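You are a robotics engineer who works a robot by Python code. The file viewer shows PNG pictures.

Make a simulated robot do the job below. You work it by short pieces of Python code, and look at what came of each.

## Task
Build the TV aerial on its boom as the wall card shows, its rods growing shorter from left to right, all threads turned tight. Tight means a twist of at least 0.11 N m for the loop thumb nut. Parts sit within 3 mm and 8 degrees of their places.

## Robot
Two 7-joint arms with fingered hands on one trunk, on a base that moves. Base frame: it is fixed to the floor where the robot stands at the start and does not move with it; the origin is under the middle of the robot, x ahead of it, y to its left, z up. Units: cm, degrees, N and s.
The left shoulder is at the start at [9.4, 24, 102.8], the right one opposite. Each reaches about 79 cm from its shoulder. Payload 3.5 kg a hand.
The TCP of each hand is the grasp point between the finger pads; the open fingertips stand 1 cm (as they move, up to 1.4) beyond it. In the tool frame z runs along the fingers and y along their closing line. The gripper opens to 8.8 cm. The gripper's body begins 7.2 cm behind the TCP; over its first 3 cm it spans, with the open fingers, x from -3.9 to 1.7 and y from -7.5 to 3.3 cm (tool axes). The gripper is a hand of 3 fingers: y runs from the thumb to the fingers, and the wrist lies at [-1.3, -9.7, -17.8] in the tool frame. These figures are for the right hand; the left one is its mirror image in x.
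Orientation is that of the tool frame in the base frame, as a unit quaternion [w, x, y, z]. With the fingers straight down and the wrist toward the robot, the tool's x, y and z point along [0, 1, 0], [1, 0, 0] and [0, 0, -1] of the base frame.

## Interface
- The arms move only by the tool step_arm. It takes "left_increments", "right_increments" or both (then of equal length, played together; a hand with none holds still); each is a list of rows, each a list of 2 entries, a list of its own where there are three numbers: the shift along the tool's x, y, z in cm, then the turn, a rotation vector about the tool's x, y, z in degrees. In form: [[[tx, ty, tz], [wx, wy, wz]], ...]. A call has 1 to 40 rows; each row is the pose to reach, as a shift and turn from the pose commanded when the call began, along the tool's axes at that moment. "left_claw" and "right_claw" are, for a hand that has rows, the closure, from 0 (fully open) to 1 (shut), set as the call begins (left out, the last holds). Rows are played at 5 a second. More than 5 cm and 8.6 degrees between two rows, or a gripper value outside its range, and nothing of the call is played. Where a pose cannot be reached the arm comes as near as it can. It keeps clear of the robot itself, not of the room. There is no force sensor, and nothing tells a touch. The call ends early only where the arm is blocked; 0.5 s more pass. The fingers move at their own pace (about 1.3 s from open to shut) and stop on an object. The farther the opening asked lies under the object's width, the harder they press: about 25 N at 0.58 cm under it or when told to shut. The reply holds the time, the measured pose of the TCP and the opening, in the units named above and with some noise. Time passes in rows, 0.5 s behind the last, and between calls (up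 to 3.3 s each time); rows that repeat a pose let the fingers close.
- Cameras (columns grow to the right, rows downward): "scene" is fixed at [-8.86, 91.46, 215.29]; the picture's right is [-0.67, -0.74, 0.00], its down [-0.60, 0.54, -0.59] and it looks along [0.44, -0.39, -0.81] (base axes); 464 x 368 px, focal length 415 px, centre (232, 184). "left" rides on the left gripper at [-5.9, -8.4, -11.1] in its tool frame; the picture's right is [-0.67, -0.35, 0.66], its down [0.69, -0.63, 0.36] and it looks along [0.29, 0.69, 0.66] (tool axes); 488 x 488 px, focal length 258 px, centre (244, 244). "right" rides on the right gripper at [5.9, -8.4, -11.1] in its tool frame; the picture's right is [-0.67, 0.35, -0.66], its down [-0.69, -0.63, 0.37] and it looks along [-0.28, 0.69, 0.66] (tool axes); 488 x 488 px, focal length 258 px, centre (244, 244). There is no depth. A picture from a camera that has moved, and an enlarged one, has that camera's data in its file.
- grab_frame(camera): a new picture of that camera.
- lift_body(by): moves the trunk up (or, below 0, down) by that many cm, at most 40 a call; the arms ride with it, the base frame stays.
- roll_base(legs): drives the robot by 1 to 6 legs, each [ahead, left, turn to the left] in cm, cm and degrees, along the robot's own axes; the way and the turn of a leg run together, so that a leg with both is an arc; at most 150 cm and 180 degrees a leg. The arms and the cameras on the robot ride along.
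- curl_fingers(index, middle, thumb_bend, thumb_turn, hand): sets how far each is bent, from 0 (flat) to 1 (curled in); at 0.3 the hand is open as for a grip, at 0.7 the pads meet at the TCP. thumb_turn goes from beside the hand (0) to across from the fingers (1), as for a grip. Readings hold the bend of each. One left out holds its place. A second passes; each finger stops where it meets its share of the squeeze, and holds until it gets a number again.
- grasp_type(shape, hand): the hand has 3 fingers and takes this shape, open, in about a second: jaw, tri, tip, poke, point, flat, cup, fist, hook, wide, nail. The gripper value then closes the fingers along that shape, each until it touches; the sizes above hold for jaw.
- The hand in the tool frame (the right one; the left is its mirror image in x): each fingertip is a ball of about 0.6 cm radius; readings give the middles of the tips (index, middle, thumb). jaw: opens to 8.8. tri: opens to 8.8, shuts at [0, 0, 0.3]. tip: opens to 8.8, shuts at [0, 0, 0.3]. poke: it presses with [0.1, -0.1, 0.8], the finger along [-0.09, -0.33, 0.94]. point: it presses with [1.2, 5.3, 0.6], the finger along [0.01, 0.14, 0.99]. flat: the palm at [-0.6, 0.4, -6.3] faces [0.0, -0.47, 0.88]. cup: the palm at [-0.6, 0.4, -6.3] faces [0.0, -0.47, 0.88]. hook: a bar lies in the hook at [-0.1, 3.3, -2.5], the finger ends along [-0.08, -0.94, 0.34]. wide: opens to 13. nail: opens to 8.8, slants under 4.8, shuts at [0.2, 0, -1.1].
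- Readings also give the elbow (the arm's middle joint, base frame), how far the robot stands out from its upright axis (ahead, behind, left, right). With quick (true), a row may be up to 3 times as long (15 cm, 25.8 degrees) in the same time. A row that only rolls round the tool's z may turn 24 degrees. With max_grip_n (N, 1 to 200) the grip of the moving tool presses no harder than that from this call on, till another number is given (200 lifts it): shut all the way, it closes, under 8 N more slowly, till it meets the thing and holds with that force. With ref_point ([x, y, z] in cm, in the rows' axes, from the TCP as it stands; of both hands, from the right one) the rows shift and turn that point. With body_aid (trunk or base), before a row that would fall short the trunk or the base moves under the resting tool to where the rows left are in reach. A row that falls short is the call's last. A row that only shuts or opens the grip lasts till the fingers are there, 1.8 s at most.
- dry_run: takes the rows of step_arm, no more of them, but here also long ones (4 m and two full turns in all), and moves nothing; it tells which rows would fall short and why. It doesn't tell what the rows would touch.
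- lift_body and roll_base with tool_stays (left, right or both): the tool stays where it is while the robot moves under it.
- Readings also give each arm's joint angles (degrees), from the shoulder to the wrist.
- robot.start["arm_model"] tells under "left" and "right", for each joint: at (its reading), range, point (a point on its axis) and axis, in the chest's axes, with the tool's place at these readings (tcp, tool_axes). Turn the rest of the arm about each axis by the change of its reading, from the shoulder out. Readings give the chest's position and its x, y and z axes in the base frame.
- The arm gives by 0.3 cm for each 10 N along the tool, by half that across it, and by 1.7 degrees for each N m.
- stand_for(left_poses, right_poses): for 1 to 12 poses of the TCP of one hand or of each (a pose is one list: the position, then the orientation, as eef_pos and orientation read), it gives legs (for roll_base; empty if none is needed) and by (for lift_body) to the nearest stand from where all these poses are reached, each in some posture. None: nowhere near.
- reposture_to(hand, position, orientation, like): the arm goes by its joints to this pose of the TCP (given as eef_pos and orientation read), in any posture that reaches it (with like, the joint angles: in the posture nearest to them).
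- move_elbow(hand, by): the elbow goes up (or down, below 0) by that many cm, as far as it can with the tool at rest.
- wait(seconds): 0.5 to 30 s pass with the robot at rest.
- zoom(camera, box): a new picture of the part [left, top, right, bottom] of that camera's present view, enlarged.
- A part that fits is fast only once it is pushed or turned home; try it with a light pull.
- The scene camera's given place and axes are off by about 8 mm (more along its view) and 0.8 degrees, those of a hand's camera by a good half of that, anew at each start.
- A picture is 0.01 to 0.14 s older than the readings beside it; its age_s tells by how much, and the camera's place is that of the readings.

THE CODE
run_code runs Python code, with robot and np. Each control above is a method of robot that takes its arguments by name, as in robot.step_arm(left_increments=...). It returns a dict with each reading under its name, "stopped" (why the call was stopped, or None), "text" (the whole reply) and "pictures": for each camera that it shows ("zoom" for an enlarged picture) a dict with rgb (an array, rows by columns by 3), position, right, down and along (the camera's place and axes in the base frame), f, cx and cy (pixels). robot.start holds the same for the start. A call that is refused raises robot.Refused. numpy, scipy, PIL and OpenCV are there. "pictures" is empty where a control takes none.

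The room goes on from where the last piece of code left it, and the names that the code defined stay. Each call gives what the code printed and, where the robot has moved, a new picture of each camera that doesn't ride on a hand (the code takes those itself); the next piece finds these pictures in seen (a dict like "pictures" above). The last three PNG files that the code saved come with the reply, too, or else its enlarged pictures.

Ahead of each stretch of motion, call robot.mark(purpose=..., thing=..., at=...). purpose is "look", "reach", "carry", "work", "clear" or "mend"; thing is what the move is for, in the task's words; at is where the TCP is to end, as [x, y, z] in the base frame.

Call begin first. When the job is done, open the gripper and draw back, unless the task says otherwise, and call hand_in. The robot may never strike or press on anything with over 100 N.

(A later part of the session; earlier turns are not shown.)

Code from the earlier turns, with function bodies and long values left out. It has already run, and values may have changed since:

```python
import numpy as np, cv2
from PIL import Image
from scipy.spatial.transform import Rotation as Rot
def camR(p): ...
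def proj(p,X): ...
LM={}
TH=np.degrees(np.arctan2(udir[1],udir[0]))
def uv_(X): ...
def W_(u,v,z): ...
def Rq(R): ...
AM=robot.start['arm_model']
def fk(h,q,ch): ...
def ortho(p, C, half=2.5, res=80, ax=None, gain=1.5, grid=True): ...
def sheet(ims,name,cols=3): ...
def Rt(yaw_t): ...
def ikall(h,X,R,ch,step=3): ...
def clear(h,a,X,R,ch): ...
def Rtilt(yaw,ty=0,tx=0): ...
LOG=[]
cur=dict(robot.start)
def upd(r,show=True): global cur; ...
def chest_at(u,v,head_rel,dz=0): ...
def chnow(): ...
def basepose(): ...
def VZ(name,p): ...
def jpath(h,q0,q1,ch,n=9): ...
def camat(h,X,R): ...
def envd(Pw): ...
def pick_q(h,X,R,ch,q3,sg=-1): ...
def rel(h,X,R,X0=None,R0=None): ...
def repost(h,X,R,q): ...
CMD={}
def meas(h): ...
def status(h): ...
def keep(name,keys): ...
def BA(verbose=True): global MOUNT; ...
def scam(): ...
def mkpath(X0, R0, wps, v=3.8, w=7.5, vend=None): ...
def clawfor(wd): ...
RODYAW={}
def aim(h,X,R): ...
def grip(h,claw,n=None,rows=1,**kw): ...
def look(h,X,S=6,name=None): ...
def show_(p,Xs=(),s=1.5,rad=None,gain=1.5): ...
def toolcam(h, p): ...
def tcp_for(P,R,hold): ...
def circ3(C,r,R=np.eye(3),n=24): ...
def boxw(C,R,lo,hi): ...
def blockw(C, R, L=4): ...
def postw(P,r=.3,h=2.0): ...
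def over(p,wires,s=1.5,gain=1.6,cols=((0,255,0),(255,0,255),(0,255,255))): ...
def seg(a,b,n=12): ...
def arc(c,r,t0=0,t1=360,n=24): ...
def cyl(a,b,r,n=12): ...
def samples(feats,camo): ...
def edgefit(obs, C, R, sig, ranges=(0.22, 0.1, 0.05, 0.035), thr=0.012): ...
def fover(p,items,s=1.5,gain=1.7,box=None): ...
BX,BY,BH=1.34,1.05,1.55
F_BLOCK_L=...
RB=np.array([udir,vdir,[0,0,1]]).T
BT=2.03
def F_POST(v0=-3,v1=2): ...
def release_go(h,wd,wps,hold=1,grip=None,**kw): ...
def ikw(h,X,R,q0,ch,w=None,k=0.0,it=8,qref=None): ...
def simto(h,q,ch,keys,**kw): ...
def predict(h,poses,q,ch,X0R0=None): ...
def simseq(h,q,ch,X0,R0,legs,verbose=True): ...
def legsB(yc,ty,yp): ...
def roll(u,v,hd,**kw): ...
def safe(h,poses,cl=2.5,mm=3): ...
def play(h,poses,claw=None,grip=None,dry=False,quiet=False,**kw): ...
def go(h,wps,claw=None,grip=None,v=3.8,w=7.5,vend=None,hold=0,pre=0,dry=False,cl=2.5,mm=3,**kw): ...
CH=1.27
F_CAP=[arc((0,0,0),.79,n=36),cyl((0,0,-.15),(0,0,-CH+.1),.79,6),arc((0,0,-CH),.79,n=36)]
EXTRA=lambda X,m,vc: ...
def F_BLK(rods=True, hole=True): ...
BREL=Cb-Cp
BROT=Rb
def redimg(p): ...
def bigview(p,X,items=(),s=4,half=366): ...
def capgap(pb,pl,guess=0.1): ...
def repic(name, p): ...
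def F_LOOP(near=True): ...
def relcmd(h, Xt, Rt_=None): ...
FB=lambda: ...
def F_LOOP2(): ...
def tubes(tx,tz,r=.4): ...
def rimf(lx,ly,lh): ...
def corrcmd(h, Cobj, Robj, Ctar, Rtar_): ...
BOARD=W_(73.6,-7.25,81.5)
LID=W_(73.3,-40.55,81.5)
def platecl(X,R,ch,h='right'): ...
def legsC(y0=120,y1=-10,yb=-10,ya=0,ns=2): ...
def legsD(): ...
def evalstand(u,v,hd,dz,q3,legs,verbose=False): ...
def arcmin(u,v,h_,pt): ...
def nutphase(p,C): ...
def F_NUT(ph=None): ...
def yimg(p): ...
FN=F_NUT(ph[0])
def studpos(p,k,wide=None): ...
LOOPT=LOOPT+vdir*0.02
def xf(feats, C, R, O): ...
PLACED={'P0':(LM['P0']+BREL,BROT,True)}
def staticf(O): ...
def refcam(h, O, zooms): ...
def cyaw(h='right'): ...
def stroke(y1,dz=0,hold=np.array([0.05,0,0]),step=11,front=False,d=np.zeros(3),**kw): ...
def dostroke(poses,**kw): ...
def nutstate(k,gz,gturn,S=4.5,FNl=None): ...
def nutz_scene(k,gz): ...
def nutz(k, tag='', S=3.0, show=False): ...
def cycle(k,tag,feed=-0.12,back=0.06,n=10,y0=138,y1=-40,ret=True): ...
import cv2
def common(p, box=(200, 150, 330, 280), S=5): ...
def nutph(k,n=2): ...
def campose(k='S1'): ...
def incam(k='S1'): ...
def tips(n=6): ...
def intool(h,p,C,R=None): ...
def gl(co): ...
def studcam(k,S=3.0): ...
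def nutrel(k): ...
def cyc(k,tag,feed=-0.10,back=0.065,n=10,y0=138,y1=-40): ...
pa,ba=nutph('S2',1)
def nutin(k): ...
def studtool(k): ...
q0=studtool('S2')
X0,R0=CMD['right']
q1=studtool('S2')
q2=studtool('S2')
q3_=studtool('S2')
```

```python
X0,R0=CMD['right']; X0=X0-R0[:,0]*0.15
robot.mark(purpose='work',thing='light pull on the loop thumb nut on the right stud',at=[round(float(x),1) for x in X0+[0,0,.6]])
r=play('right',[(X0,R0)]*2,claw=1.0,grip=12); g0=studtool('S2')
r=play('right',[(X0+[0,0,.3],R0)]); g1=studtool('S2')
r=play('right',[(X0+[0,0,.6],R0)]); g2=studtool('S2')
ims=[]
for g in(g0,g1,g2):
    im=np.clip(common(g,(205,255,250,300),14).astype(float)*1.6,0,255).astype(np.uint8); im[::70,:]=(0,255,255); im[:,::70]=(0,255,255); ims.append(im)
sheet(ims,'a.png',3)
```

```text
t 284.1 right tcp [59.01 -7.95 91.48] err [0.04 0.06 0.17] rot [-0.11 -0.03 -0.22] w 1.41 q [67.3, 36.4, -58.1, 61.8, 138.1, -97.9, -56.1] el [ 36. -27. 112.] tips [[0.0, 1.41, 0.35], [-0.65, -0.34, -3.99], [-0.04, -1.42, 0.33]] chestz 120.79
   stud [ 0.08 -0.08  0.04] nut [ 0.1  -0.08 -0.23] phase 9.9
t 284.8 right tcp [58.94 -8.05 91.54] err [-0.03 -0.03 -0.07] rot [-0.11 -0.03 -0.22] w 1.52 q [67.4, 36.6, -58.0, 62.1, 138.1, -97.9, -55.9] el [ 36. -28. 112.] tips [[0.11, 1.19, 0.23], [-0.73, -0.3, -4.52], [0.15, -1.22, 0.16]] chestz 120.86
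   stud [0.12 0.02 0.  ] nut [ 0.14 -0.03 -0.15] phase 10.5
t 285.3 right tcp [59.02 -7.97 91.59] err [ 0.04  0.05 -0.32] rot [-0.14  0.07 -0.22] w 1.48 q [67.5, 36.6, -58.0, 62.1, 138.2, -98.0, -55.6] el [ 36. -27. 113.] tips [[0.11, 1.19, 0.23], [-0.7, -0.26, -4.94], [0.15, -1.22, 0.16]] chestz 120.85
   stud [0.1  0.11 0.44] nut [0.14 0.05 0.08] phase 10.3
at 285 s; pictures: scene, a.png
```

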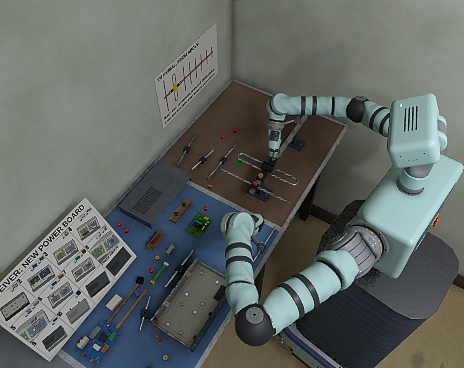

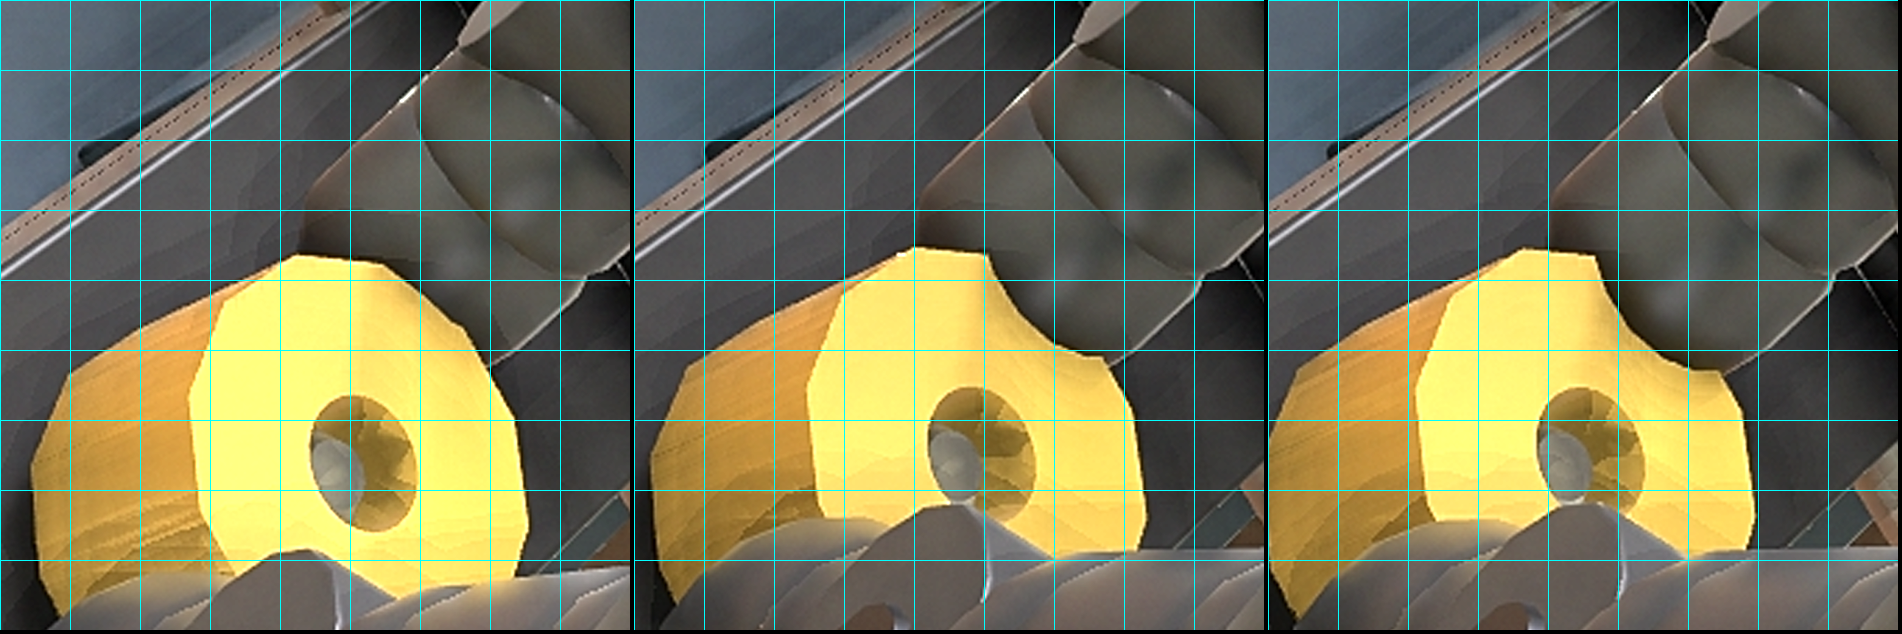

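```python
g3=studtool('S2'); g=robot.grab_frame(camera='right'); print({k:v for k,v in g.items() if k!='pictures'}); 
ims=[]
for g in(g2,g3):
    im=np.clip(common(g,(205,255,250,300),14).astype(float)*1.6,0,255).astype(np.uint8); im[::70,:]=(0,255,255); im[:,::70]=(0,255,255); ims.append(im)
sheet(ims,'a.png',3)
print(robot.start['text'][:3000]); print(AM['right'])
```

```text
stud [0.11 0.06 0.4 ] nut [0.15 0.03 0.05] phase 10.2
{'stopped': None, 'text': 'taken', 'taken': ''}
time_s: 0.0
left_eef_pos: [37.68, 33.17, 108.87]
left_orientation: [0.001, 0.707, 0.707, -0.001]
left_gripper_width: 8.78
left_shape: jaw
left_bend: [0.3, 0.3, 0.3, 0.97]
left_fingertips: [[-0.5, 4.87, 0.23], [0.89, 4.98, 0.29], [-0.04, -4.98, 0.07]]
left_joint angles: [0.8, 101.6, 66.5, 125.9, 143.8, -119.1, 87.3]
left_elbow: [12.94, 53.2, 110.72]
right_eef_pos: [40.29, -3.74, 117.09]
right_orientation: [-0.001, 0.707, 0.707, -0.001]
right_gripper_width: 8.75
right_shape: jaw
right_bend: [0.3, 0.3, 0.3, 0.97]
right_fingertips: [[0.49, 4.94, 0.21], [-0.9, 4.98, 0.31], [0.05, -4.99, 0.09]]
right_joint angles: [155.2, 58.3, -78.3, 108.6, -111.9, 117.1, -134.6]
right_elbow: [27.84, -32.9, 128.99]
trunk travel left (down, up): [-12.5, 33.0]
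robot x, y, heading: [0.28, 0.01, 0.2]
stands out: [46.7, 23.8, 60.0, 38.7]
chest position: [5.83, 0.11, 103.92]
chest axes: [[0.9587, -0.0003, -0.2844], [0.0, 1.0, -0.0011], [0.2844, 0.0011, 0.9587]]
{'at': [155.23, 58.31, -78.33, 108.57, -111.93, 117.09, -134.62], 'range': [[-66.0, 170.0], [-23.0, 147.0], [-147.0, 147.0], [2.0, 144.0], [-164.0, 164.0], [-164.0, 164.0], [-172.0, 172.0]], 'point': [[3.66, -17.42, 0.03], [4.48, -23.04, 3.66], [7.31, -26.89, 11.32], [14.16, -33.29, 30.43], [14.91, -24.56, 34.33], [14.53, -5.29, 36.87], [18.96, -5.28, 33.61]], 'axis': [[-0.0006, -0.9557, 0.2945], [0.9093, -0.1231, -0.3976], [0.3132, -0.4269, 0.8483], [-0.9459, -0.0607, 0.3186], [-0.0195, 0.9912, 0.1307], [0.0361, 0.6097, -0.7918], [0.8049, 0.002, -0.5935]], 'slides': [False, False, False, False, False, False, False], 'tcp': [28.9, -3.98, 22.6], 'tool_axes': [[-0.0012, 1.0, 0.0018], [0.9583, 0.0006, 0.2856], [0.2856, 0.0021, -0.9583]]}
at 285 s; pictures: a.png
```

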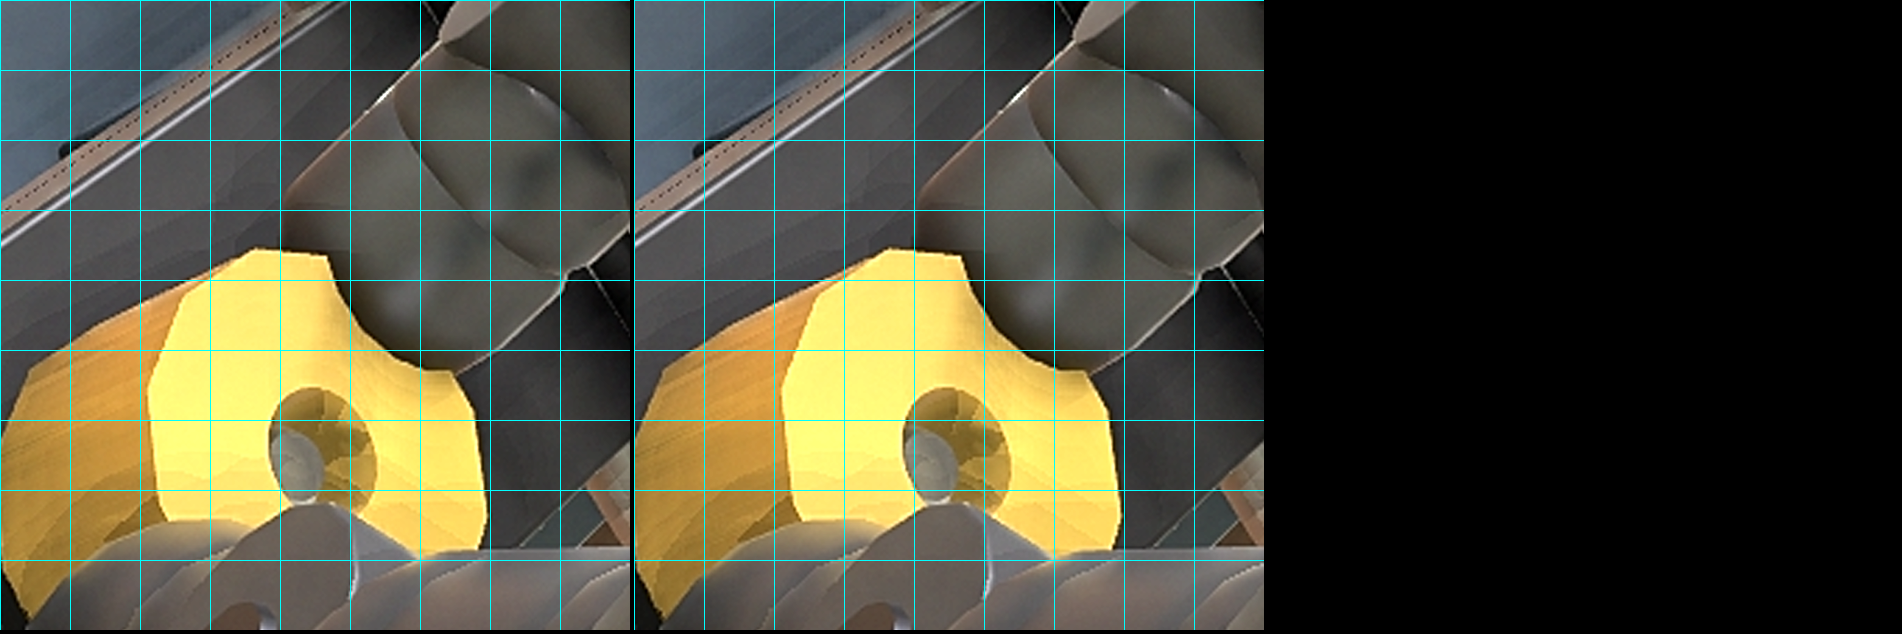

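```python
def jac(h,q,ch):
    x0,r0=fk(h,np.array(q,float),ch)[:2]; J=np.zeros((3,7))
    for j in range(7):
        qq=np.array(q,float); qq[j]+=.01; J[:,j]=(fk(h,qq,ch)[0]-x0)/np.radians(.01)
    return J,r0
ch=chnow()
for nm,qf,ql,dirn in[('S2',[67.1,36.7,-58.1,62.2,138.0,-97.8,-56.1],[67.1,36.7,-58.6,62.7,138.3,-97.2,-56.1],(.52,.86,0)),('S1',[70.3,40.0,-71.9,90.6,91.3,-52.8,10.2],[70.4,39.7,-71.9,90.3,91.3,-52.6,10.0],(.24,.97,0))]:
    J,r0=jac('right',qf,ch); F=r0@np.array(dirn)*25; tau=J.T@F/100; dq=np.array(ql)-qf
    print(nm,'tau',tau.round(1),'dq',dq.round(1),'dx tool',((J@np.radians(dq))@r0).round(2),'tau for 10N down',(J.T@[0,0,-10]/100).round(1))
    for ks in([1,1,1,1,1,1,1],[1,1,.6,.6,.25,.25,.25],[1,1,.5,.5,.1,.1,.1]):
        Cm=J@np.diag(1/np.array(ks))@J.T; Ct=r0.T@Cm@r0; d=np.array(dirn); print('   ',ks,(Ct/(d@Ct@d)).round(2).tolist())
for l in LOG[-14:]: print(l['time_s'],uv_(np.array(l['right_eef_pos'])),uv_(np.array(l['chest position'])),l['chest axes'][2])
```

```text
S2 tau [ -3.6 -10.9  -2.1   6.6   4.    0.4   0.6] dq [ 0.   0.  -0.5  0.5  0.3  0.6  0. ] dx tool [0.08 0.42 0.08] tau for 10N down [-4.6 -0.7 -3.  -1.  -1.  -0.4 -0.1]
    [1, 1, 1, 1, 1, 1, 1] [[0.49, -0.15, 0.61], [-0.15, 1.35, -0.07], [0.61, -0.07, 1.03]]
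    [1, 1, 0.6, 0.6, 0.25, 0.25, 0.25] [[0.53, -0.16, 0.54], [-0.16, 1.35, -0.24], [0.54, -0.24, 0.95]]
    [1, 1, 0.5, 0.5, 0.1, 0.1, 0.1] [[0.56, -0.19, 0.44], [-0.19, 1.38, -0.39], [0.44, -0.39, 0.83]]
S1 tau [  4.5 -11.4   4.4   4.4   1.2   4.    0.4] dq [ 0.1 -0.3  0.  -0.3  0.   0.2 -0.2] dx tool [ 0.01  0.23 -0.04] tau for 10N down [-4.5 -0.3 -4.  -0.9 -0.2 -0.9 -0.1]
    [1, 1, 1, 1, 1, 1, 1] [[1.29, 0.43, 0.27], [0.43, 0.77, -0.58], [0.27, -0.58, 1.12]]
    [1, 1, 0.6, 0.6, 0.25, 0.25, 0.25] [[1.36, 0.38, 0.16], [0.38, 0.79, -0.64], [0.16, -0.64, 1.1]]
    [1, 1, 0.5, 0.5, 0.1, 0.1, 0.1] [[1.31, 0.36, 0.06], [0.36, 0.81, -0.63], [0.06, -0.63, 0.93]]
262.0 [58.88 -8.01 91.18] [  9.15  11.11 120.86] [0.0797, 0.0126, 0.9967]
266.3 [58.92 -8.05 91.37] [  9.11  11.24 120.84] [0.0806, 0.0129, 0.9967]
270.7 [58.85 -8.27 91.22] [  9.06  11.15 120.8 ] [0.0805, 0.0119, 0.9967]
274.8 [59.   -7.86 91.22] [  9.13  11.19 120.92] [0.0799, 0.0131, 0.9967]
276.4 [58.89 -7.98 91.3 ] [  9.19  11.3  120.85] [0.0805, 0.0134, 0.9967]
277.4 [58.99 -7.81 91.31] [  9.32  11.32 120.85] [0.081, 0.0144, 0.9966]
278.9 [58.4  -7.66 91.36] [  9.04  11.43 120.88] [0.0775, 0.0141, 0.9969]
279.5 [58.58 -7.81 91.61] [  9.06  11.36 120.69] [0.0785, 0.0138, 0.9968]
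280.3 [58.62 -7.78 92.  ] [  9.07  11.34 120.69] [0.0787, 0.0136, 0.9968]
281.3 [58.89 -8.16 93.47] [  9.17  11.22 120.79] [0.0798, 0.0128, 0.9967]
283.2 [58.79 -8.16 91.37] [  9.18  11.22 120.78] [0.0799, 0.0128, 0.9967]
284.1 [59.01 -7.95 91.48] [  9.16  11.24 120.79] [0.0798, 0.0129, 0.9967]
284.8 [58.94 -8.05 91.54] [  9.25  11.2  120.86] [0.0808, 0.0131, 0.9966]
285.3 [59.02 -7.97 91.59] [  9.28  11.19 120.85] [0.081, 0.013, 0.9966]
at 285 s; pictures: none, as the robot has not moved
```

```python
r=upd(robot.wait(seconds=1.5),False); status('right'); print(r['chest axes'][2])
g4=studtool('S2')
ims=[]
for g in(g3,g4):
    im=np.clip(common(g,(205,255,250,300),14).astype(float)*1.6,0,255).astype(np.uint8); im[::70,:]=(0,255,255); im[:,::70]=(0,255,255); ims.append(im)
sheet(ims,'a.png',2)
for l in LOG:
    if 150<l['time_s']<186 or 240<l['time_s']: print(l['time_s'],l['right_gripper_width'],np.array(l['chest axes'])[2,:2].tolist(),l['chest axes'][0][1])
```

```text
t 286.8 right tcp [59.08 -7.95 91.9 ] err [ 0.11  0.06 -0.01] rot [-0.18 -0.18  0.  ] w 1.49 q [67.8, 36.7, -58.0, 62.3, 138.4, -98.0, -55.3] el [ 36. -27. 112.] tips [[0.07, 1.01, 0.3], [-0.7, -0.26, -4.94], [0.13, -0.83, 0.15]] chestz 120.87
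[0.0803, 0.013, 0.9967]
   stud [0.15 0.01 0.55] nut [ 0.18 -0.    0.25] phase 10.1
152.9 1.27 [0.0809, 0.0134] 0.1475
157.0 2.58 [0.0804, 0.0136] 0.1475
161.0 0.92 [0.0794, 0.0129] 0.1475
165.3 2.71 [0.0804, 0.0133] 0.1476
169.8 1.07 [0.0791, 0.0125] 0.1475
174.0 2.77 [0.0804, 0.0133] 0.1476
177.1 1.02 [0.079, 0.0134] 0.1477
178.4 0.66 [0.0834, 0.0162] 0.1478
180.1 2.76 [0.0803, 0.0129] 0.1476
181.4 1.11 [0.0816, 0.0137] 0.1476
182.4 0.66 [0.0827, 0.0141] 0.1476
184.1 0.47 [0.0819, 0.0176] 0.1479
185.3 0.39 [0.0799, 0.0127] 0.1476
240.7 2.79 [0.0796, 0.0129] 0.1476
245.2 1.13 [0.0796, 0.0126] 0.1476
249.3 2.73 [0.0803, 0.0131] 0.1476
253.9 1.38 [0.0801, 0.0124] 0.1476
257.9 2.72 [0.0796, 0.0133] 0.1475
262.0 1.31 [0.0797, 0.0126] 0.1476
266.3 2.81 [0.0806, 0.0129] 0.1477
270.7 0.9 [0.0805, 0.0119] 0.1474
274.8 2.58 [0.0799, 0.0131] 0.1476
276.4 0.86 [0.0805, 0.0134] 0.1477
277.4 0.78 [0.081, 0.0144] 0.1477
278.9 0.34 [0.0775, 0.0141] 0.1476
279.5 0.34 [0.0785, 0.0138] 0.1475
280.3 0.34 [0.0787, 0.0136] 0.1476
281.3 0.48 [0.0798, 0.0128] 0.1476
283.2 2.84 [0.0799, 0.0128] 0.1477
284.1 1.41 [0.0798, 0.0129] 0.1477
284.8 1.52 [0.0808, 0.0131] 0.1477
285.3 1.48 [0.081, 0.013] 0.1476
286.8 1.49 [0.0803, 0.013] 0.1477
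at 287 s; pictures: scene, a.png
```

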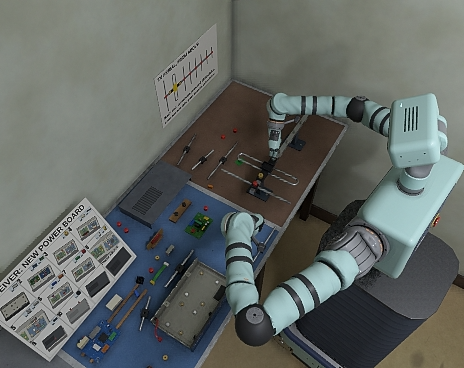

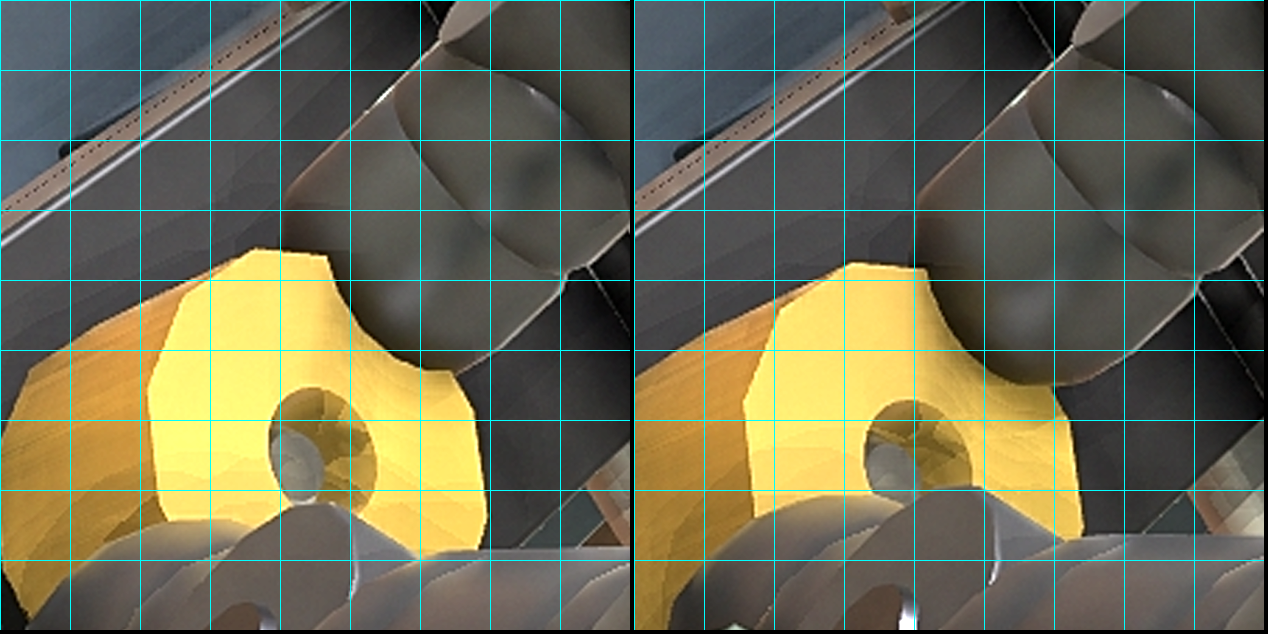

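```python
robot.mark(purpose='work',thing='loop thumb nut on the right stud',at=[round(float(x),1) for x in X0])
r=dostroke([CMD['right']]+stroke(134,-0.62,step=10,d=W_(-.08,.05,0)),claw=clawfor(2.6),grip=25)
h0=studtool('S2')
```

```text
Traceback (most recent call last):
  File "code145", line 2, in <module>
    r=dostroke([CMD['right']]+stroke(134,-0.62,step=10,d=W_(-.08,.05,0)),claw=clawfor(2.6),grip=25)
  File "code97", line 14, in dostroke
    return play('right',poses,**kw)
  File "code52", line 13, in play
    r=upd(robot.step_arm(**a,**kw),False); CMD[h]=poses[-1]
          ~~~~~~~~~~~~~~^^^^^^^^^^
Refused: row 3 steps farther than a row can; nothing moved
at 287 s; pictures: scene
```

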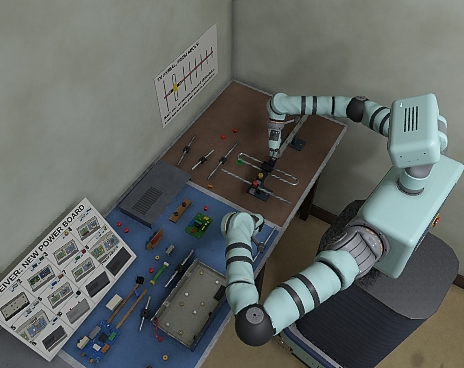

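```python
r=dostroke([CMD['right']]+stroke(132,-0.62,step=8,d=W_(-.08,.05,0)),claw=clawfor(2.6),grip=25)
h0=studtool('S2')
```

```text
t 289.0 right tcp [58.58 -7.95 91.3 ] err [-0.3  -0.    0.01] rot [-0.47  0.13 -0.17] w 2.64 q [72.7, 27.5, -59.7, 46.4, 147.3, -120.0, -69.1] el [ 39. -22. 113.] tips [[-0.04, 1.88, 0.28], [-0.76, -0.35, -4.01], [-0.04, -1.97, 0.34]] chestz 120.91
   stud [ 0.  -0.2  0.1] nut [ 0.06 -0.23 -0.26] phase 11.7
at 289 s; pictures: scene, 1041_zoom.png, 1043_zoom.png, 1045_zoom.png
```

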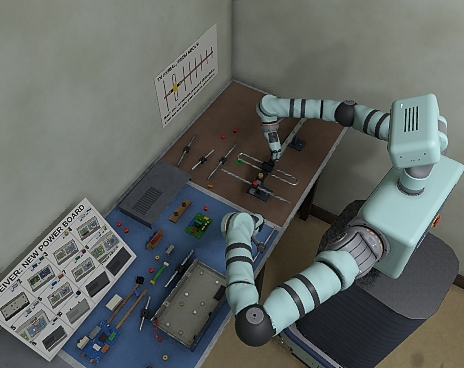

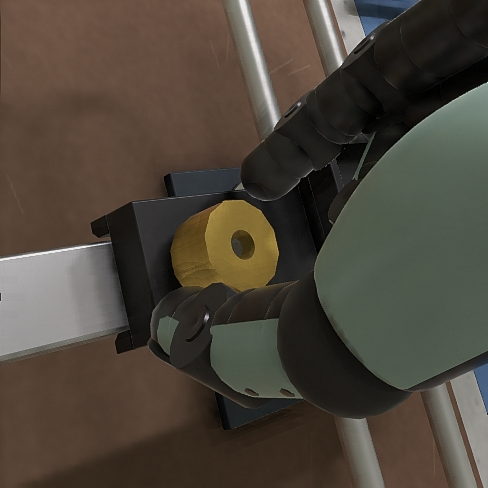

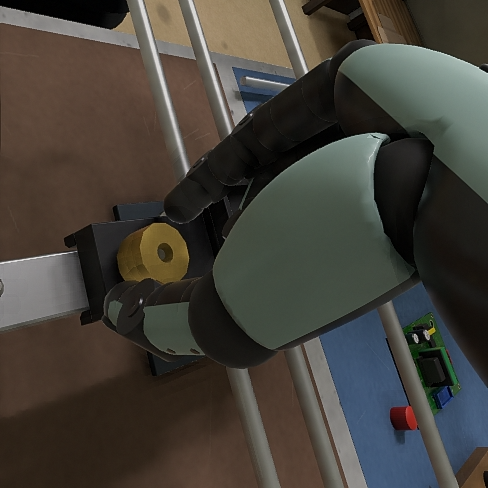

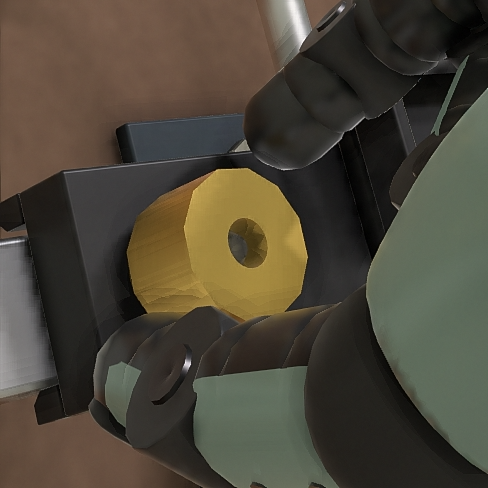

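```python
X0,R0=CMD['right']
def rolled(a): return (X0,Rot.from_euler('z',-a,degrees=True).as_matrix()@R0)
r=dostroke([rolled(0),rolled(20),rolled(42),rolled(64)],claw=clawfor(0.6),grip=25); print(r['chest axes'][2])
h1=studtool('S2')
r=grip('right',clawfor(2.7),rows=1)
h2=studtool('S2'); p7,b7=nutph('S2',1)
sheet([fover(h1,[],gain=1.5),fover(h2,[],gain=1.5),ortho(pa,ba[0],1.3,250,gain=1.5,grid=False),ortho(p7,b7[0],1.3,250,gain=1.5,grid=False)],'a.png',2)
```

```text
t 290.9 right tcp [58.31 -7.91 91.16] err [-0.57  0.04 -0.13] rot [ 0.01  0.23 -0.36] w 0.86 q [61.6, 48.7, -61.0, 86.3, 112.3, -63.0, -20.7] el [ 32. -33. 112.] tips [[0.17, 0.73, 0.16], [-0.8, -0.26, -4.83], [-0.97, -1.08, 0.08]] chestz 121.0
[0.0784, 0.0121, 0.9968]
   stud [-0.56 -0.11 -0.14] nut [-0.52 -0.04 -0.33] phase 9.4
t 293.0 right tcp [58.76 -7.85 91.35] err [-0.12  0.09  0.06] rot [-0.11  0.12 -0.13] w 2.83 q [61.9, 48.5, -60.8, 85.8, 112.2, -63.1, -20.8] el [ 32. -33. 113.] tips [[-0.05, 2.01, 0.35], [-0.73, -0.28, -4.0], [0.0, -1.96, 0.15]] chestz 120.75
   stud [-0.09 -0.13 -0.01] nut [-0.01 -0.15 -0.33] phase 9.5
phase [ 3.9  4.8 29.3] q [np.float64(0.84), np.float64(0.87), np.float64(0.82)] top [9.78 0.87 0.01]
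at 293 s; pictures: scene, a.png
```

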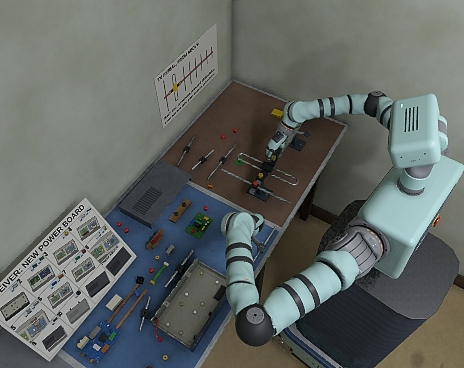

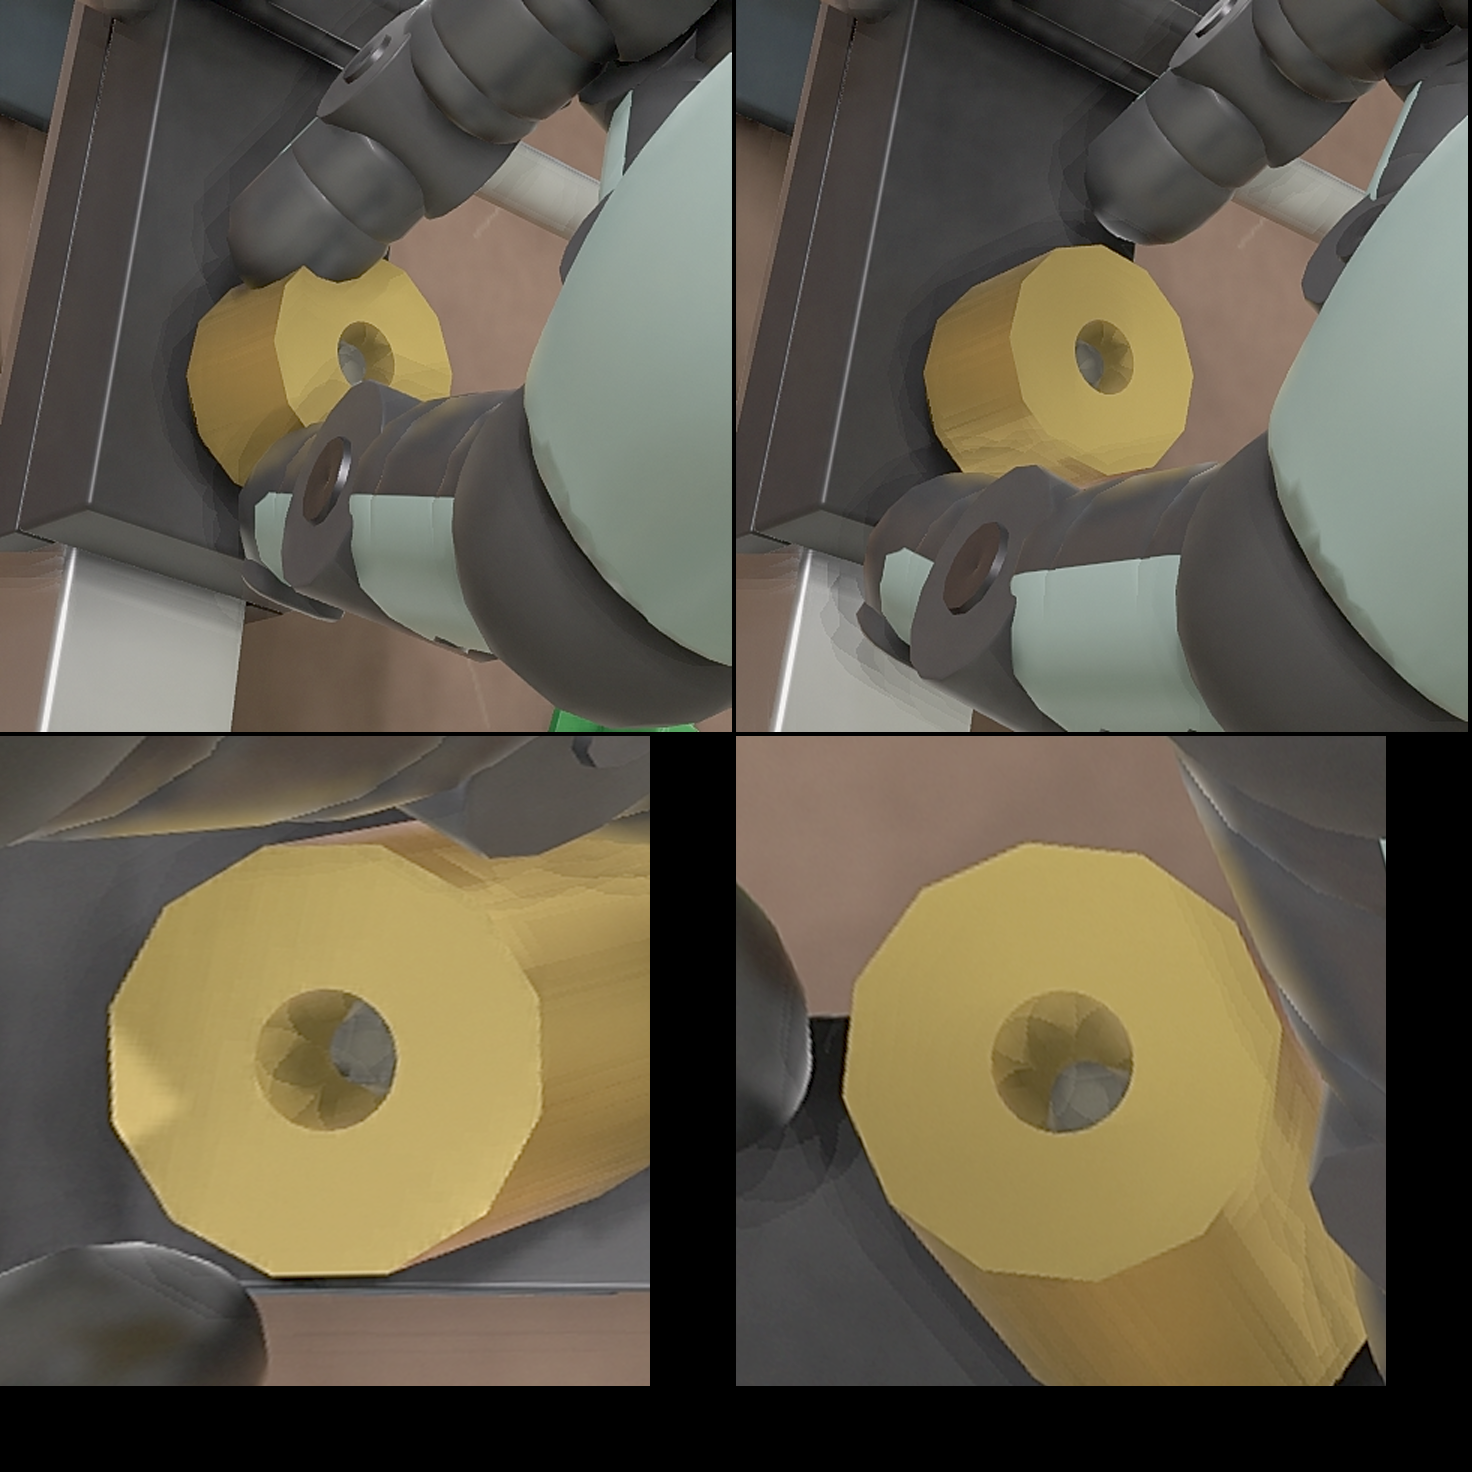

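```python
print(BX,BY,BT,BREL,BROT,CH,RODYAW,{k:(uv_(v[0]),v[2]) for k,v in PLACED.items()})
print(len(F_BLOCK_L),F_BLOCK_L[:2]); print(len(F_CAP),F_CAP[:1]); print(uv_(LOOPT),uv_(BOARD),uv_(LID))
```

```text
1.34 1.05 2.03 [-0.09  0.02 -0.97] [[ 0.96 -0.29  0.  ]
 [ 0.29  0.96 -0.  ]
 [ 0.    0.    1.  ]] 1.27 {'rA': np.float64(-78.93870971453453), 'rB': np.float64(-97.52874391969605), 'rC': np.float64(-90.0144972411962), 'rD': np.float64(1.3898953542888106), 'rE': np.float64(-90.77514215512709), 'rF': np.float64(-90.53065980125619), 'rG': np.float64(-68.29807972268387)} {'P0': (array([58.83,  6.72, 90.26]), True)}
7 [('arc', array([0., 0., 0.]), 0.365, array([0.  , 0.26, 0.52, 0.79, 1.05, 1.31, 1.57, 1.83, 2.09, 2.36, 2.62, 2.88, 3.14, 3.4 , 3.67, 3.93, 4.19, 4.45, 4.71, 4.97, 5.24, 5.5 , 5.76, 6.02])), ('seg', array([-1.34, -1.05,  0.  ]), array([-1.34,  1.05,  0.  ]), 14)]
3 [('arc', array([0., 0., 0.]), 0.79, array([0.  , 0.17, 0.35, 0.52, 0.7 , 0.87, 1.05, 1.22, 1.4 , 1.57, 1.75, 1.92, 2.09, 2.27, 2.44, 2.62, 2.79, 2.97, 3.14, 3.32, 3.49, 3.67, 3.84, 4.01, 4.19,
       4.36, 4.54, 4.71, 4.89, 5.06, 5.24, 5.41, 5.59, 5.76, 5.93, 6.11]))]
[58.93 -2.86 90.22] [73.6  -7.25 81.5 ] [ 73.3  -40.55  81.5 ]
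at 293 s; pictures: none, as the robot has not moved
```

```python
UP=np.array([0,0,1.]); PY={'rC':0,'rE':-0.8,'rA':11.1,'rF':-0.5,'rB':-7.5,'rG':21.7}
def rodlegs(k,P,y=None,prev=None):
    y=PY[k] if y is None else y; S=LM[k].copy(); S[2]=81.6; T=LM[P].copy(); T[2]=90.0
    pre=[(prev+UP*6.5,Rt(-90),3)] if prev is not None else []
    return [(k,pre+[(S+UP*15,Rt(y),4),(S,Rt(y),0)]),(P,[(S+UP*15,Rt(y),4),(T+UP*7,Rt(-90),2),(T,Rt(-90),0)])],T
def caplegs(k,P,y,yp,prev,yprev):
    S=LM[k].copy(); S[2]=81.45; T=LM[P].copy(); T[2]=91.4
    return [(k,[(prev+UP*5,Rt(yprev),3),(S+UP*15,Rt(y),4),(S,Rt(y),0)]),(P,[(S+UP*15,Rt(y),4),(T+UP*5,Rt(yp),2),(T,Rt(yp),0)])],T
def alllegs(yE):
    L=[]; prev=None
    for k,P in(('rE','P2'),('rC','P1'),('rA','P3'),('rF','P4'),('rB','P5'),('rG','P6')):
        l,prev=rodlegs(k,P,yE if k=='rE' else None,prev); L+=l
    return L,prev
def after(X,R,ch0,ch1):
    G_=ch1[1]@ch0[1].T; return ch1[0]+G_@(X-ch0[0]),G_@R
ch0=chnow(); qL=np.array(cur['left_joint angles'])
for (u,v,hd,dz) in[(17.8,-3,-10,2),(17.8,-4,-13,0)]:
    ch=chest_at(u,v,hd,dz)
    for yE in(-0.8,-179):
        Xs_=W_(52,22,98); Rs2=Rt(-60); q=pick_q('left',Xs_,Rs2,ch,-45); print((u,v,hd,dz),yE,np.round(q))
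        L,prev=alllegs(yE); simseq('left',q,ch,Xs_,Rs2,L)
```

```text
Traceback (most recent call last):
  File "code149", line 20, in <module>
    Xs_=W_(52,22,98); Rs2=Rt(-60); q=pick_q('left',Xs_,Rs2,ch,-45); print((u,v,hd,dz),yE,np.round(q))
                                     ~~~~~~^^^^^^^^^^^^^^^^^^^^^^^
  File "code33", line 12, in pick_q
    a=ikall(h,X,R,ch,1); a=a[(a[:,5]*sg>0)&(a[:,2]<0)&(a[:,0]>25)]; return a[np.argmin(np.abs(a[:,2]-q3)),:7]
                                                                             ~~~~~~~~~^^^^^^^^^^^^^^^^^^^
ValueError: attempt to get argmin of an empty sequence
at 293 s; pictures: none, as the robot has not moved
```

```python
ch=chest_at(17.8,-3,-10,2)
for X,y in[(W_(52,22,98),-60),(W_(55,25,98),-90),(W_(45.7,24.2,81.6),-179),(W_(45.7,24.2,81.6),0),(W_(58.9,-19.3,90),-90),(W_(58.9,-45.2,90),-90),(W_(96.3,-.5,81.6),11),(W_(66.8,65.1,81.6),21.7),(W_(96.5,43.4,81.4),-30)]:
    a=ikall('left',X,Rt(y),ch,1)
    if len(a)==0: print(uv_(X),y,'none'); continue
    a=a[(a[:,5]<0)&(a[:,2]<0)]; a=a[np.argsort(a[:,2])]; print(uv_(X),y,len(a))
    for r_ in a[::max(1,len(a)//4)]: print('     ',np.round(r_[:8]).astype(int).tolist(),uv_(r_[8:11]).round(0))
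```

```text
[52. 22. 98.] -60 0
[55. 25. 98.] -90 53
      [170, 141, -131, 128, 160, -114, -8, 0] [ 34.  47. 102.]
      [157, 137, -123, 129, 159, -105, -17, 5] [ 33.  48. 106.]
      [144, 134, -115, 129, 160, -98, -24, 4] [ 32.  48. 109.]
      [131, 132, -105, 130, 162, -93, -30, 2] [ 31.  48. 111.]
      [118, 131, -95, 130, 164, -88, -36, 0] [ 31.  47. 113.]
[45.7 24.2 81.6] -179 121
      [131, 100, -146, 141, 139, -85, -101, 1] [ 45.  44. 116.]
      [101, 104, -112, 142, 141, -92, -95, 2] [ 44.  45. 114.]
      [71, 104, -79, 143, 144, -96, -92, 1] [ 44.  46. 113.]
      [41, 102, -46, 142, 147, -101, -88, 2] [ 43.  46. 111.]
      [11, 80, -5, 140, 161, -136, -60, 3] [40. 47. 99.]
[45.7 24.2 81.6] 0 none
[ 58.9 -19.3  90. ] -90 102
      [162, 13, -147, 107, -94, -31, -109, 0] [ 47.   3. 130.]
      [134, 37, -111, 109, 117, -22, 12, 35] [ 59.  15. 123.]
      [109, 40, -82, 109, 102, -52, 29, 35] [ 63.  19. 112.]
      [84, 29, -52, 108, 98, -87, 35, 36] [62. 18. 99.]
      [59, -12, -14, 107, 98, -154, 44, 10] [49.  4. 85.]
[ 58.9 -45.2  90. ] -90 none
[96.3 -0.5 81.6] 11 30
      [113, 21, -142, 36, 133, -47, 72, 5] [ 62.  10. 109.]
      [106, 27, -112, 36, 105, -58, 79, 34] [ 63.  13. 107.]
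      [99, 28, -87, 36, 86, -67, 80, 34] [ 63.  14. 104.]
      [92, 26, -62, 36, 68, -75, 78, 34] [ 62.  14. 102.]
      [85, 18, -28, 36, 41, -83, 70, 34] [61. 13. 98.]
[66.8 65.1 81.6] 21.7 99
      [116, 117, -147, 69, 148, -26, -18, 0] [ 37.  47. 113.]
      [96, 115, -131, 70, 157, -24, -24, 7] [ 38.  47. 114.]
      [-16, 116, -34, 69, -162, -23, -48, 2] [ 41.  46. 115.]
      [-29, 119, -26, 68, -149, -24, -56, 15] [ 42.  45. 116.]
      [-41, 124, -22, 67, -129, -28, -67, 23] [ 44.  44. 116.]
[96.5 43.4 81.4] -30 none
at 293 s; pictures: none, as the robot has not moved
```

```python
import time
def feas(h,X,R,ch,step=3):
    a=ikall(h,X,R,ch,step)
    if len(a)==0: return -1
    a=a[(a[:,5]<-15)&(a[:,2]<0)&(a[:,0]>15)&(a[:,2]>-120)]
    if len(a)==0: return -1
    m=np.minimum(a[:,7],clear(h,a,X,R,ch)*4); return m.max()
def Z_(k,z): X=LM[k].copy(); X[2]=z; return X
t0=time.time()
poses={k:[(Z_(k,81.6),PY[k])] for k in PY}; poses['rE']+=[(Z_('rE',81.6),-179)]
for P in('P1','P2','P3','P4','P5','P6'): poses[P]=[(Z_(P,93),-90)]
for c in('c1','c2','c4','c5','c6','c7'): poses[c]=[(Z_(c,81.5),y) for y in(-90,-60,-30,0,30,60)]
print(' '*22,' '.join('%3s'%k for k in poses))
for v in(8,2,-4,-10):
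  for hd in(-25,-13,0):
    for dz in(-6,2):
        ch=chest_at(17.8,v,hd,dz); print('%22s'%str((v,hd,dz)),' '.join('%3d'%max(feas('left',X,Rt(y),ch) for X,y in ps) for ps in poses.values()))
print(time.time()-t0)
```

```text
rC  rE  rA  rF  rB  rG  P1  P2  P3  P4  P5  P6  c1  c2  c4  c5  c6  c7
          (8, -25, -6)  35  -1  29  -1  43   4  25  38  36  31  22  -1  29  27  20  22  43  43
           (8, -25, 2)  41  -1  30   8  47  16  28  40  53  40  20  -1  34  30  33  24  51  56
          (8, -13, -6)  38  -1  16   3  41   6  38  42  38  24  -1  -1  21  12  26  27  42  44
           (8, -13, 2)  40   0  -1  16  44  21  41  48  35  18  -1  -1  -1  -1  35  37  52  49
            (8, 0, -6)  34   1  -1  15  35  23  43  34  18  -1  -1  -1  -1  -1  30  38  40  39
             (8, 0, 2)  33  11  -1  23  33  39  42  30  13  -1  -1  -1  -1  -1  40  46  46  -1
          (2, -25, -6)  24  -1  24  -1  24  13  16  24  24  21  18  13  23  20  15  24  24  24
           (2, -25, 2)  36  -1  34   9  47  23  18  28  41  50  39  17  36  36  23  28  55  54
          (2, -13, -6)  38  -1  24   2  41  11  28  38  33  28  20  -1  29  25  23  24  44  44
           (2, -13, 2)  42   0  23  19  44  24  30  42  47  34  16  -1  30  28  31  41  52  39
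            (2, 0, -6)  35  -1  -1  22  38  26  42  41  33  17  -1  -1  13  -1  30  41  42  36
             (2, 0, 2)  38   9  -1  30  38  43  44  42  29  11  -1  -1  -1  -1  40  52  38  -1
         (-4, -25, -6)  10  -1  10  -1  10  10   8  10  10  10  10  10  10  10  10  10  10  10
          (-4, -25, 2)  29  -1  35  13  42  33  10  18  29  42  44  38  38  37  24  34  46  38
         (-4, -13, -6)  25  -1  20   3  26  18  19  26  23  22  19  15  20  18  25  23  27  27
          (-4, -13, 2)  41   1  31  18  43   5  21  30  43  47  33  13  35  34  35  38  48  -1
           (-4, 0, -6)  37  -1  13  22  37  31  33  36  32  26  15  -1  24  17  33  44  42  -1
            (-4, 0, 2)  40   9  -1  37  38  48  34  45  41  28   9  -1  23  -1  43  55  14  -1
        (-10, -25, -6)   8  -1   7   7   7  -1   3   8   8   8   8   8   8   8   8   8   5   3
         (-10, -25, 2)  24   3  37  19  40  -1   4  10  19  30  43  44  39  39  18  34  37  -1
        (-10, -13, -6)  15  -1  11   7  15  20  12  19  19  18  18  16  12  13  20  20  16  10
         (-10, -13, 2)  35   6  32  21  43  21  14  21  31  43  46  32  37  36  28  40  25  -1
          (-10, 0, -6)  29  -1  14  23  28  30  25  31  28  25  23  14  19  18  30  40  29  -1
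           (-10, 0, 2)  40  12  -1  39  39  35  27  35  46  40  27   7  31  30  40  55  -1  -1
8.637529850006104
at 293 s; pictures: none, as the robot has not moved
```

```python
Rb=Rtilt(73,6)
rp={'board':(BOARD+UP*.2,Rb),'b+14':(BOARD+UP*14,Rb),'box':(LOOPT+UP*1.2,Rtilt(0,6)),'lid':(LID,Rt(-6)),'l+14':(LID+UP*14,Rt(-6)),'lid84':(LID,Rt(84)),'box90':(LOOPT+UP*2,Rt(90)),'lid-96':(LID,Rt(-96)),'box-90':(LOOPT+UP*2,Rt(-90))}
print(' '*18,' '.join('%6s'%k for k in rp))
for v,hd in[(8,-5),(8,-20),(4,-15),(2,-22),(0,-20),(-2,-18)]:
    for dz in(2,8,16):
        ch=chest_at(17.8,v,hd,dz); print('%18s'%str((v,hd,dz)),' '.join('%6d'%feas('right',X,R,ch) for X,R in rp.values()),'  left lid',[int(feas('left',*rp[k],ch)) for k in('lid','lid-96','box-90','box')])
```

```text
board   b+14    box    lid   l+14  lid84  box90 lid-96 box-90
        (8, -5, 2)     23     27      3     13     13     10     23     15     10   left lid [-1, -1, 32, 26]
        (8, -5, 8)     27     35      8     20     17     -1     28     21     20   left lid [-1, -1, 38, 27]
       (8, -5, 16)     31     48     20     29     28     -1     41     22     31   left lid [-1, -1, 50, 32]
       (8, -20, 2)     18     29     17     19     23     -1     33     26     10   left lid [-1, -1, 17, 17]
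       (8, -20, 8)     22     38     22     28     26     -1     39     23     21   left lid [-1, -1, 23, 12]
      (8, -20, 16)     -1     -1     33     -1     43     -1     47     -1     23   left lid [-1, -1, 35, 13]
       (4, -15, 2)     21     30     16      3      4     -1     33     15      6   left lid [-1, -1, 17, 16]
       (4, -15, 8)     24     38     21     11     12     -1     38     22     17   left lid [-1, -1, 22, 13]
      (4, -15, 16)     -1     33     32     29     30     -1     48     -1     26   left lid [-1, -1, 35, 18]
       (2, -22, 2)     18     31     25      4      6     -1     35     19      5   left lid [-1, -1, 8, 5]
       (2, -22, 8)     20     33     29     13     17     -1     41     27     17   left lid [-1, -1, 14, 4]
      (2, -22, 16)     -1     -1     40     32     28     -1     43     -1     14   left lid [-1, -1, 26, 8]
       (0, -20, 2)     19     32     25     -3     -2     -1     32     15      3   left lid [-1, -1, 8, 3]
       (0, -20, 8)     23     33     30      4     10     -1     38     25     15   left lid [-1, -1, 13, 5]
      (0, -20, 16)     -1     -1     40     26     23     -1     43     -1     13   left lid [-1, -1, 26, 12]
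      (-2, -18, 2)     19     33     26    -11     -6      2     31     10      1   left lid [-1, -1, 8, 2]
      (-2, -18, 8)     23     35     31     -3      1     -1     35     18     13   left lid [-1, -1, 14, 6]
     (-2, -18, 16)     -1     -1     40     18     16     -1     43     -1     11   left lid [-1, -1, 26, 16]
at 293 s; pictures: none, as the robot has not moved
```

```python
poses.pop('rE',None)
print(' '*18,' '.join('%3s'%k for k in poses),'| right',list(rp)[:5])
for u in(18.3,):
 for v,hd in[(2,-25),(2,-21),(0,-23),(0,-19),(-2,-22),(-3,-26)]:
    for dz in(4,6,8,10):
        ch=chest_at(u,v,hd,dz); print('%18s'%str((v,hd,dz)),' '.join('%3d'%max(feas('left',X,Rt(y),ch) for X,y in ps) for ps in poses.values()),'|',' '.join('%3d'%feas('right',*rp[k],ch) for k in list(rp)[:5]))
```

```text
rC  rA  rF  rB  rG  P1  P2  P3  P4  P5  P6  c1  c2  c4  c5  c6  c7 | right ['board', 'b+14', 'box', 'lid', 'l+14']
       (2, -25, 4)  38  35  13  48  26  18  29  42  51  37  13  38  35  25  29  58  51 |  18  32  28   7  12
       (2, -25, 6)  41  36  11  49  29  20  31  44  49  35  -1  38  37  28  30  57  46 |  18  29  29  12  16
       (2, -25, 8)  43  36   2  50  33  22  33  46  47  33  -1  39  36  31  35  59  39 |  -1  28  31  15  21
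      (2, -25, 10)  44  33   5  49  37  24  35  49  45  30  -1  38  37  34  40  53  30 |  -1  23  33  21  25
       (2, -21, 4)  42  33  10  47  26  22  33  47  45  30  -1  36  35  32  31  58  48 |  18  34  24   3   4
       (2, -21, 6)  43  32  -1  48  29  24  35  49  43  28  -1  36  34  34  35  60  41 |  21  35  26   8   8
       (2, -21, 8)  45  31   6  47  33  26  37  51  41  25  -1  37  34  37  40  55  33 |  21  35  27  10  12
      (2, -21, 10)  45  -1  19  48  37  28  40  52  39  22  -1  36  27  40  44  49  17 |  -1  32  30  16  18
       (0, -23, 4)  37  35  15  48  28  17  27  40  52  39  19  38  35  27  28  57  45 |  20  34  28  -1   4
       (0, -23, 6)  41  35  16  48  32  19  29  42  50  37  15  38  37  30  32  58  39 |  19  32  30   3  10
       (0, -23, 8)  44  36   7  49  35  21  31  44  48  34  -1  39  36  33  37  53  30 |  16  29  32   5  15
      (0, -23, 10)  45  32  -1  49  39  23  34  47  46  32  -1  39  38  37  42  47  -1 |  -1  27  34  11  19
       (0, -19, 4)  42  33  16  46  28  21  32  45  46  32  -1  36  36  30  33  57  41 |  20  34  25  -4   0
       (0, -19, 6)  43  32  -1  47  32  23  33  47  44  30  -1  37  34  34  37  55  33 |  21  37  26   0   3
       (0, -19, 8)  45  30  -1  47  36  25  35  49  42  27  -1  37  35  36  43  49  19 |  23  37  28   2   7
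      (0, -19, 10)  44  -1  -1  47  40  27  38  51  40  25  -1  37  31  39  48  42  -1 |  23  34  30   7  12
      (-2, -22, 4)  36  35  16  47  31  15  25  37  52  41  25  38  36  28  29  56  39 |  19  33  30  -5   0
      (-2, -22, 6)  39  36  21  48  34  17  27  39  52  39  22  38  38  32  33  54  31 |  19  31  31  -3   1
      (-2, -22, 8)  43  36  17  49  38  19  29  41  50  37  19  39  37  35  38  48  15 |  19  30  33   1   5
     (-2, -22, 10)  46  35   9  48  42  21  31  43  48  35  14  39  39  39  43  41  -1 |  -1  26  35   3  10
      (-3, -26, 4)  31  37  16  44  34  10  19  30  44  50  36  39  39  24  35  54  40 |  16  24  35  -4   4
      (-3, -26, 6)  34  37  20  47  37  12  21  32  46  48  33  39  39  20  34  54  33 |  -1  21  36   0   7
      (-3, -26, 8)  38  39  24  50  41  14  23  34  49  46  31  41  41  23  36  49  21 |  -1  17  35   2  11
     (-3, -26, 10)  42  39  23  50  41  16  25  37  51  44  28  41  40  26  39  43  -1 |  -1  -1  34   9  16
at 293 s; pictures: none, as the robot has not moved
```

```python
P,h=basepose(); print(uv_(P),h-TH)
p=look('scene',np.r_[P[:2],70],2.0); sc0=robot.grab_frame(camera='scene')['pictures']['scene']
def outline(im,p,s,z,pts,c):
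    Rz=Rot.from_euler('z',h,degrees=True).as_matrix(); Pw=np.array([np.r_[P[:2],0]+Rz@np.array([a,b,z]) for a,b in pts]); q=proj(p,Pw)*s
    cv2.polylines(im,[q.astype(np.int32)],True,c,1,cv2.LINE_AA)
im=show_(p,s=3,gain=1.8)
outline(im,p,3,96,[(21,16),(21,-16),(-20,-16),(-20,16)],(0,255,0))
outline(im,p,3,25,[(25,25),(25,-25),(-25,-25),(-25,25)],(255,0,255))
Image.fromarray(im).save('a.png')
```

```text
[ 9.22 11.12  0.  ] -8.668059791310853
at 293 s; pictures: a.png
```

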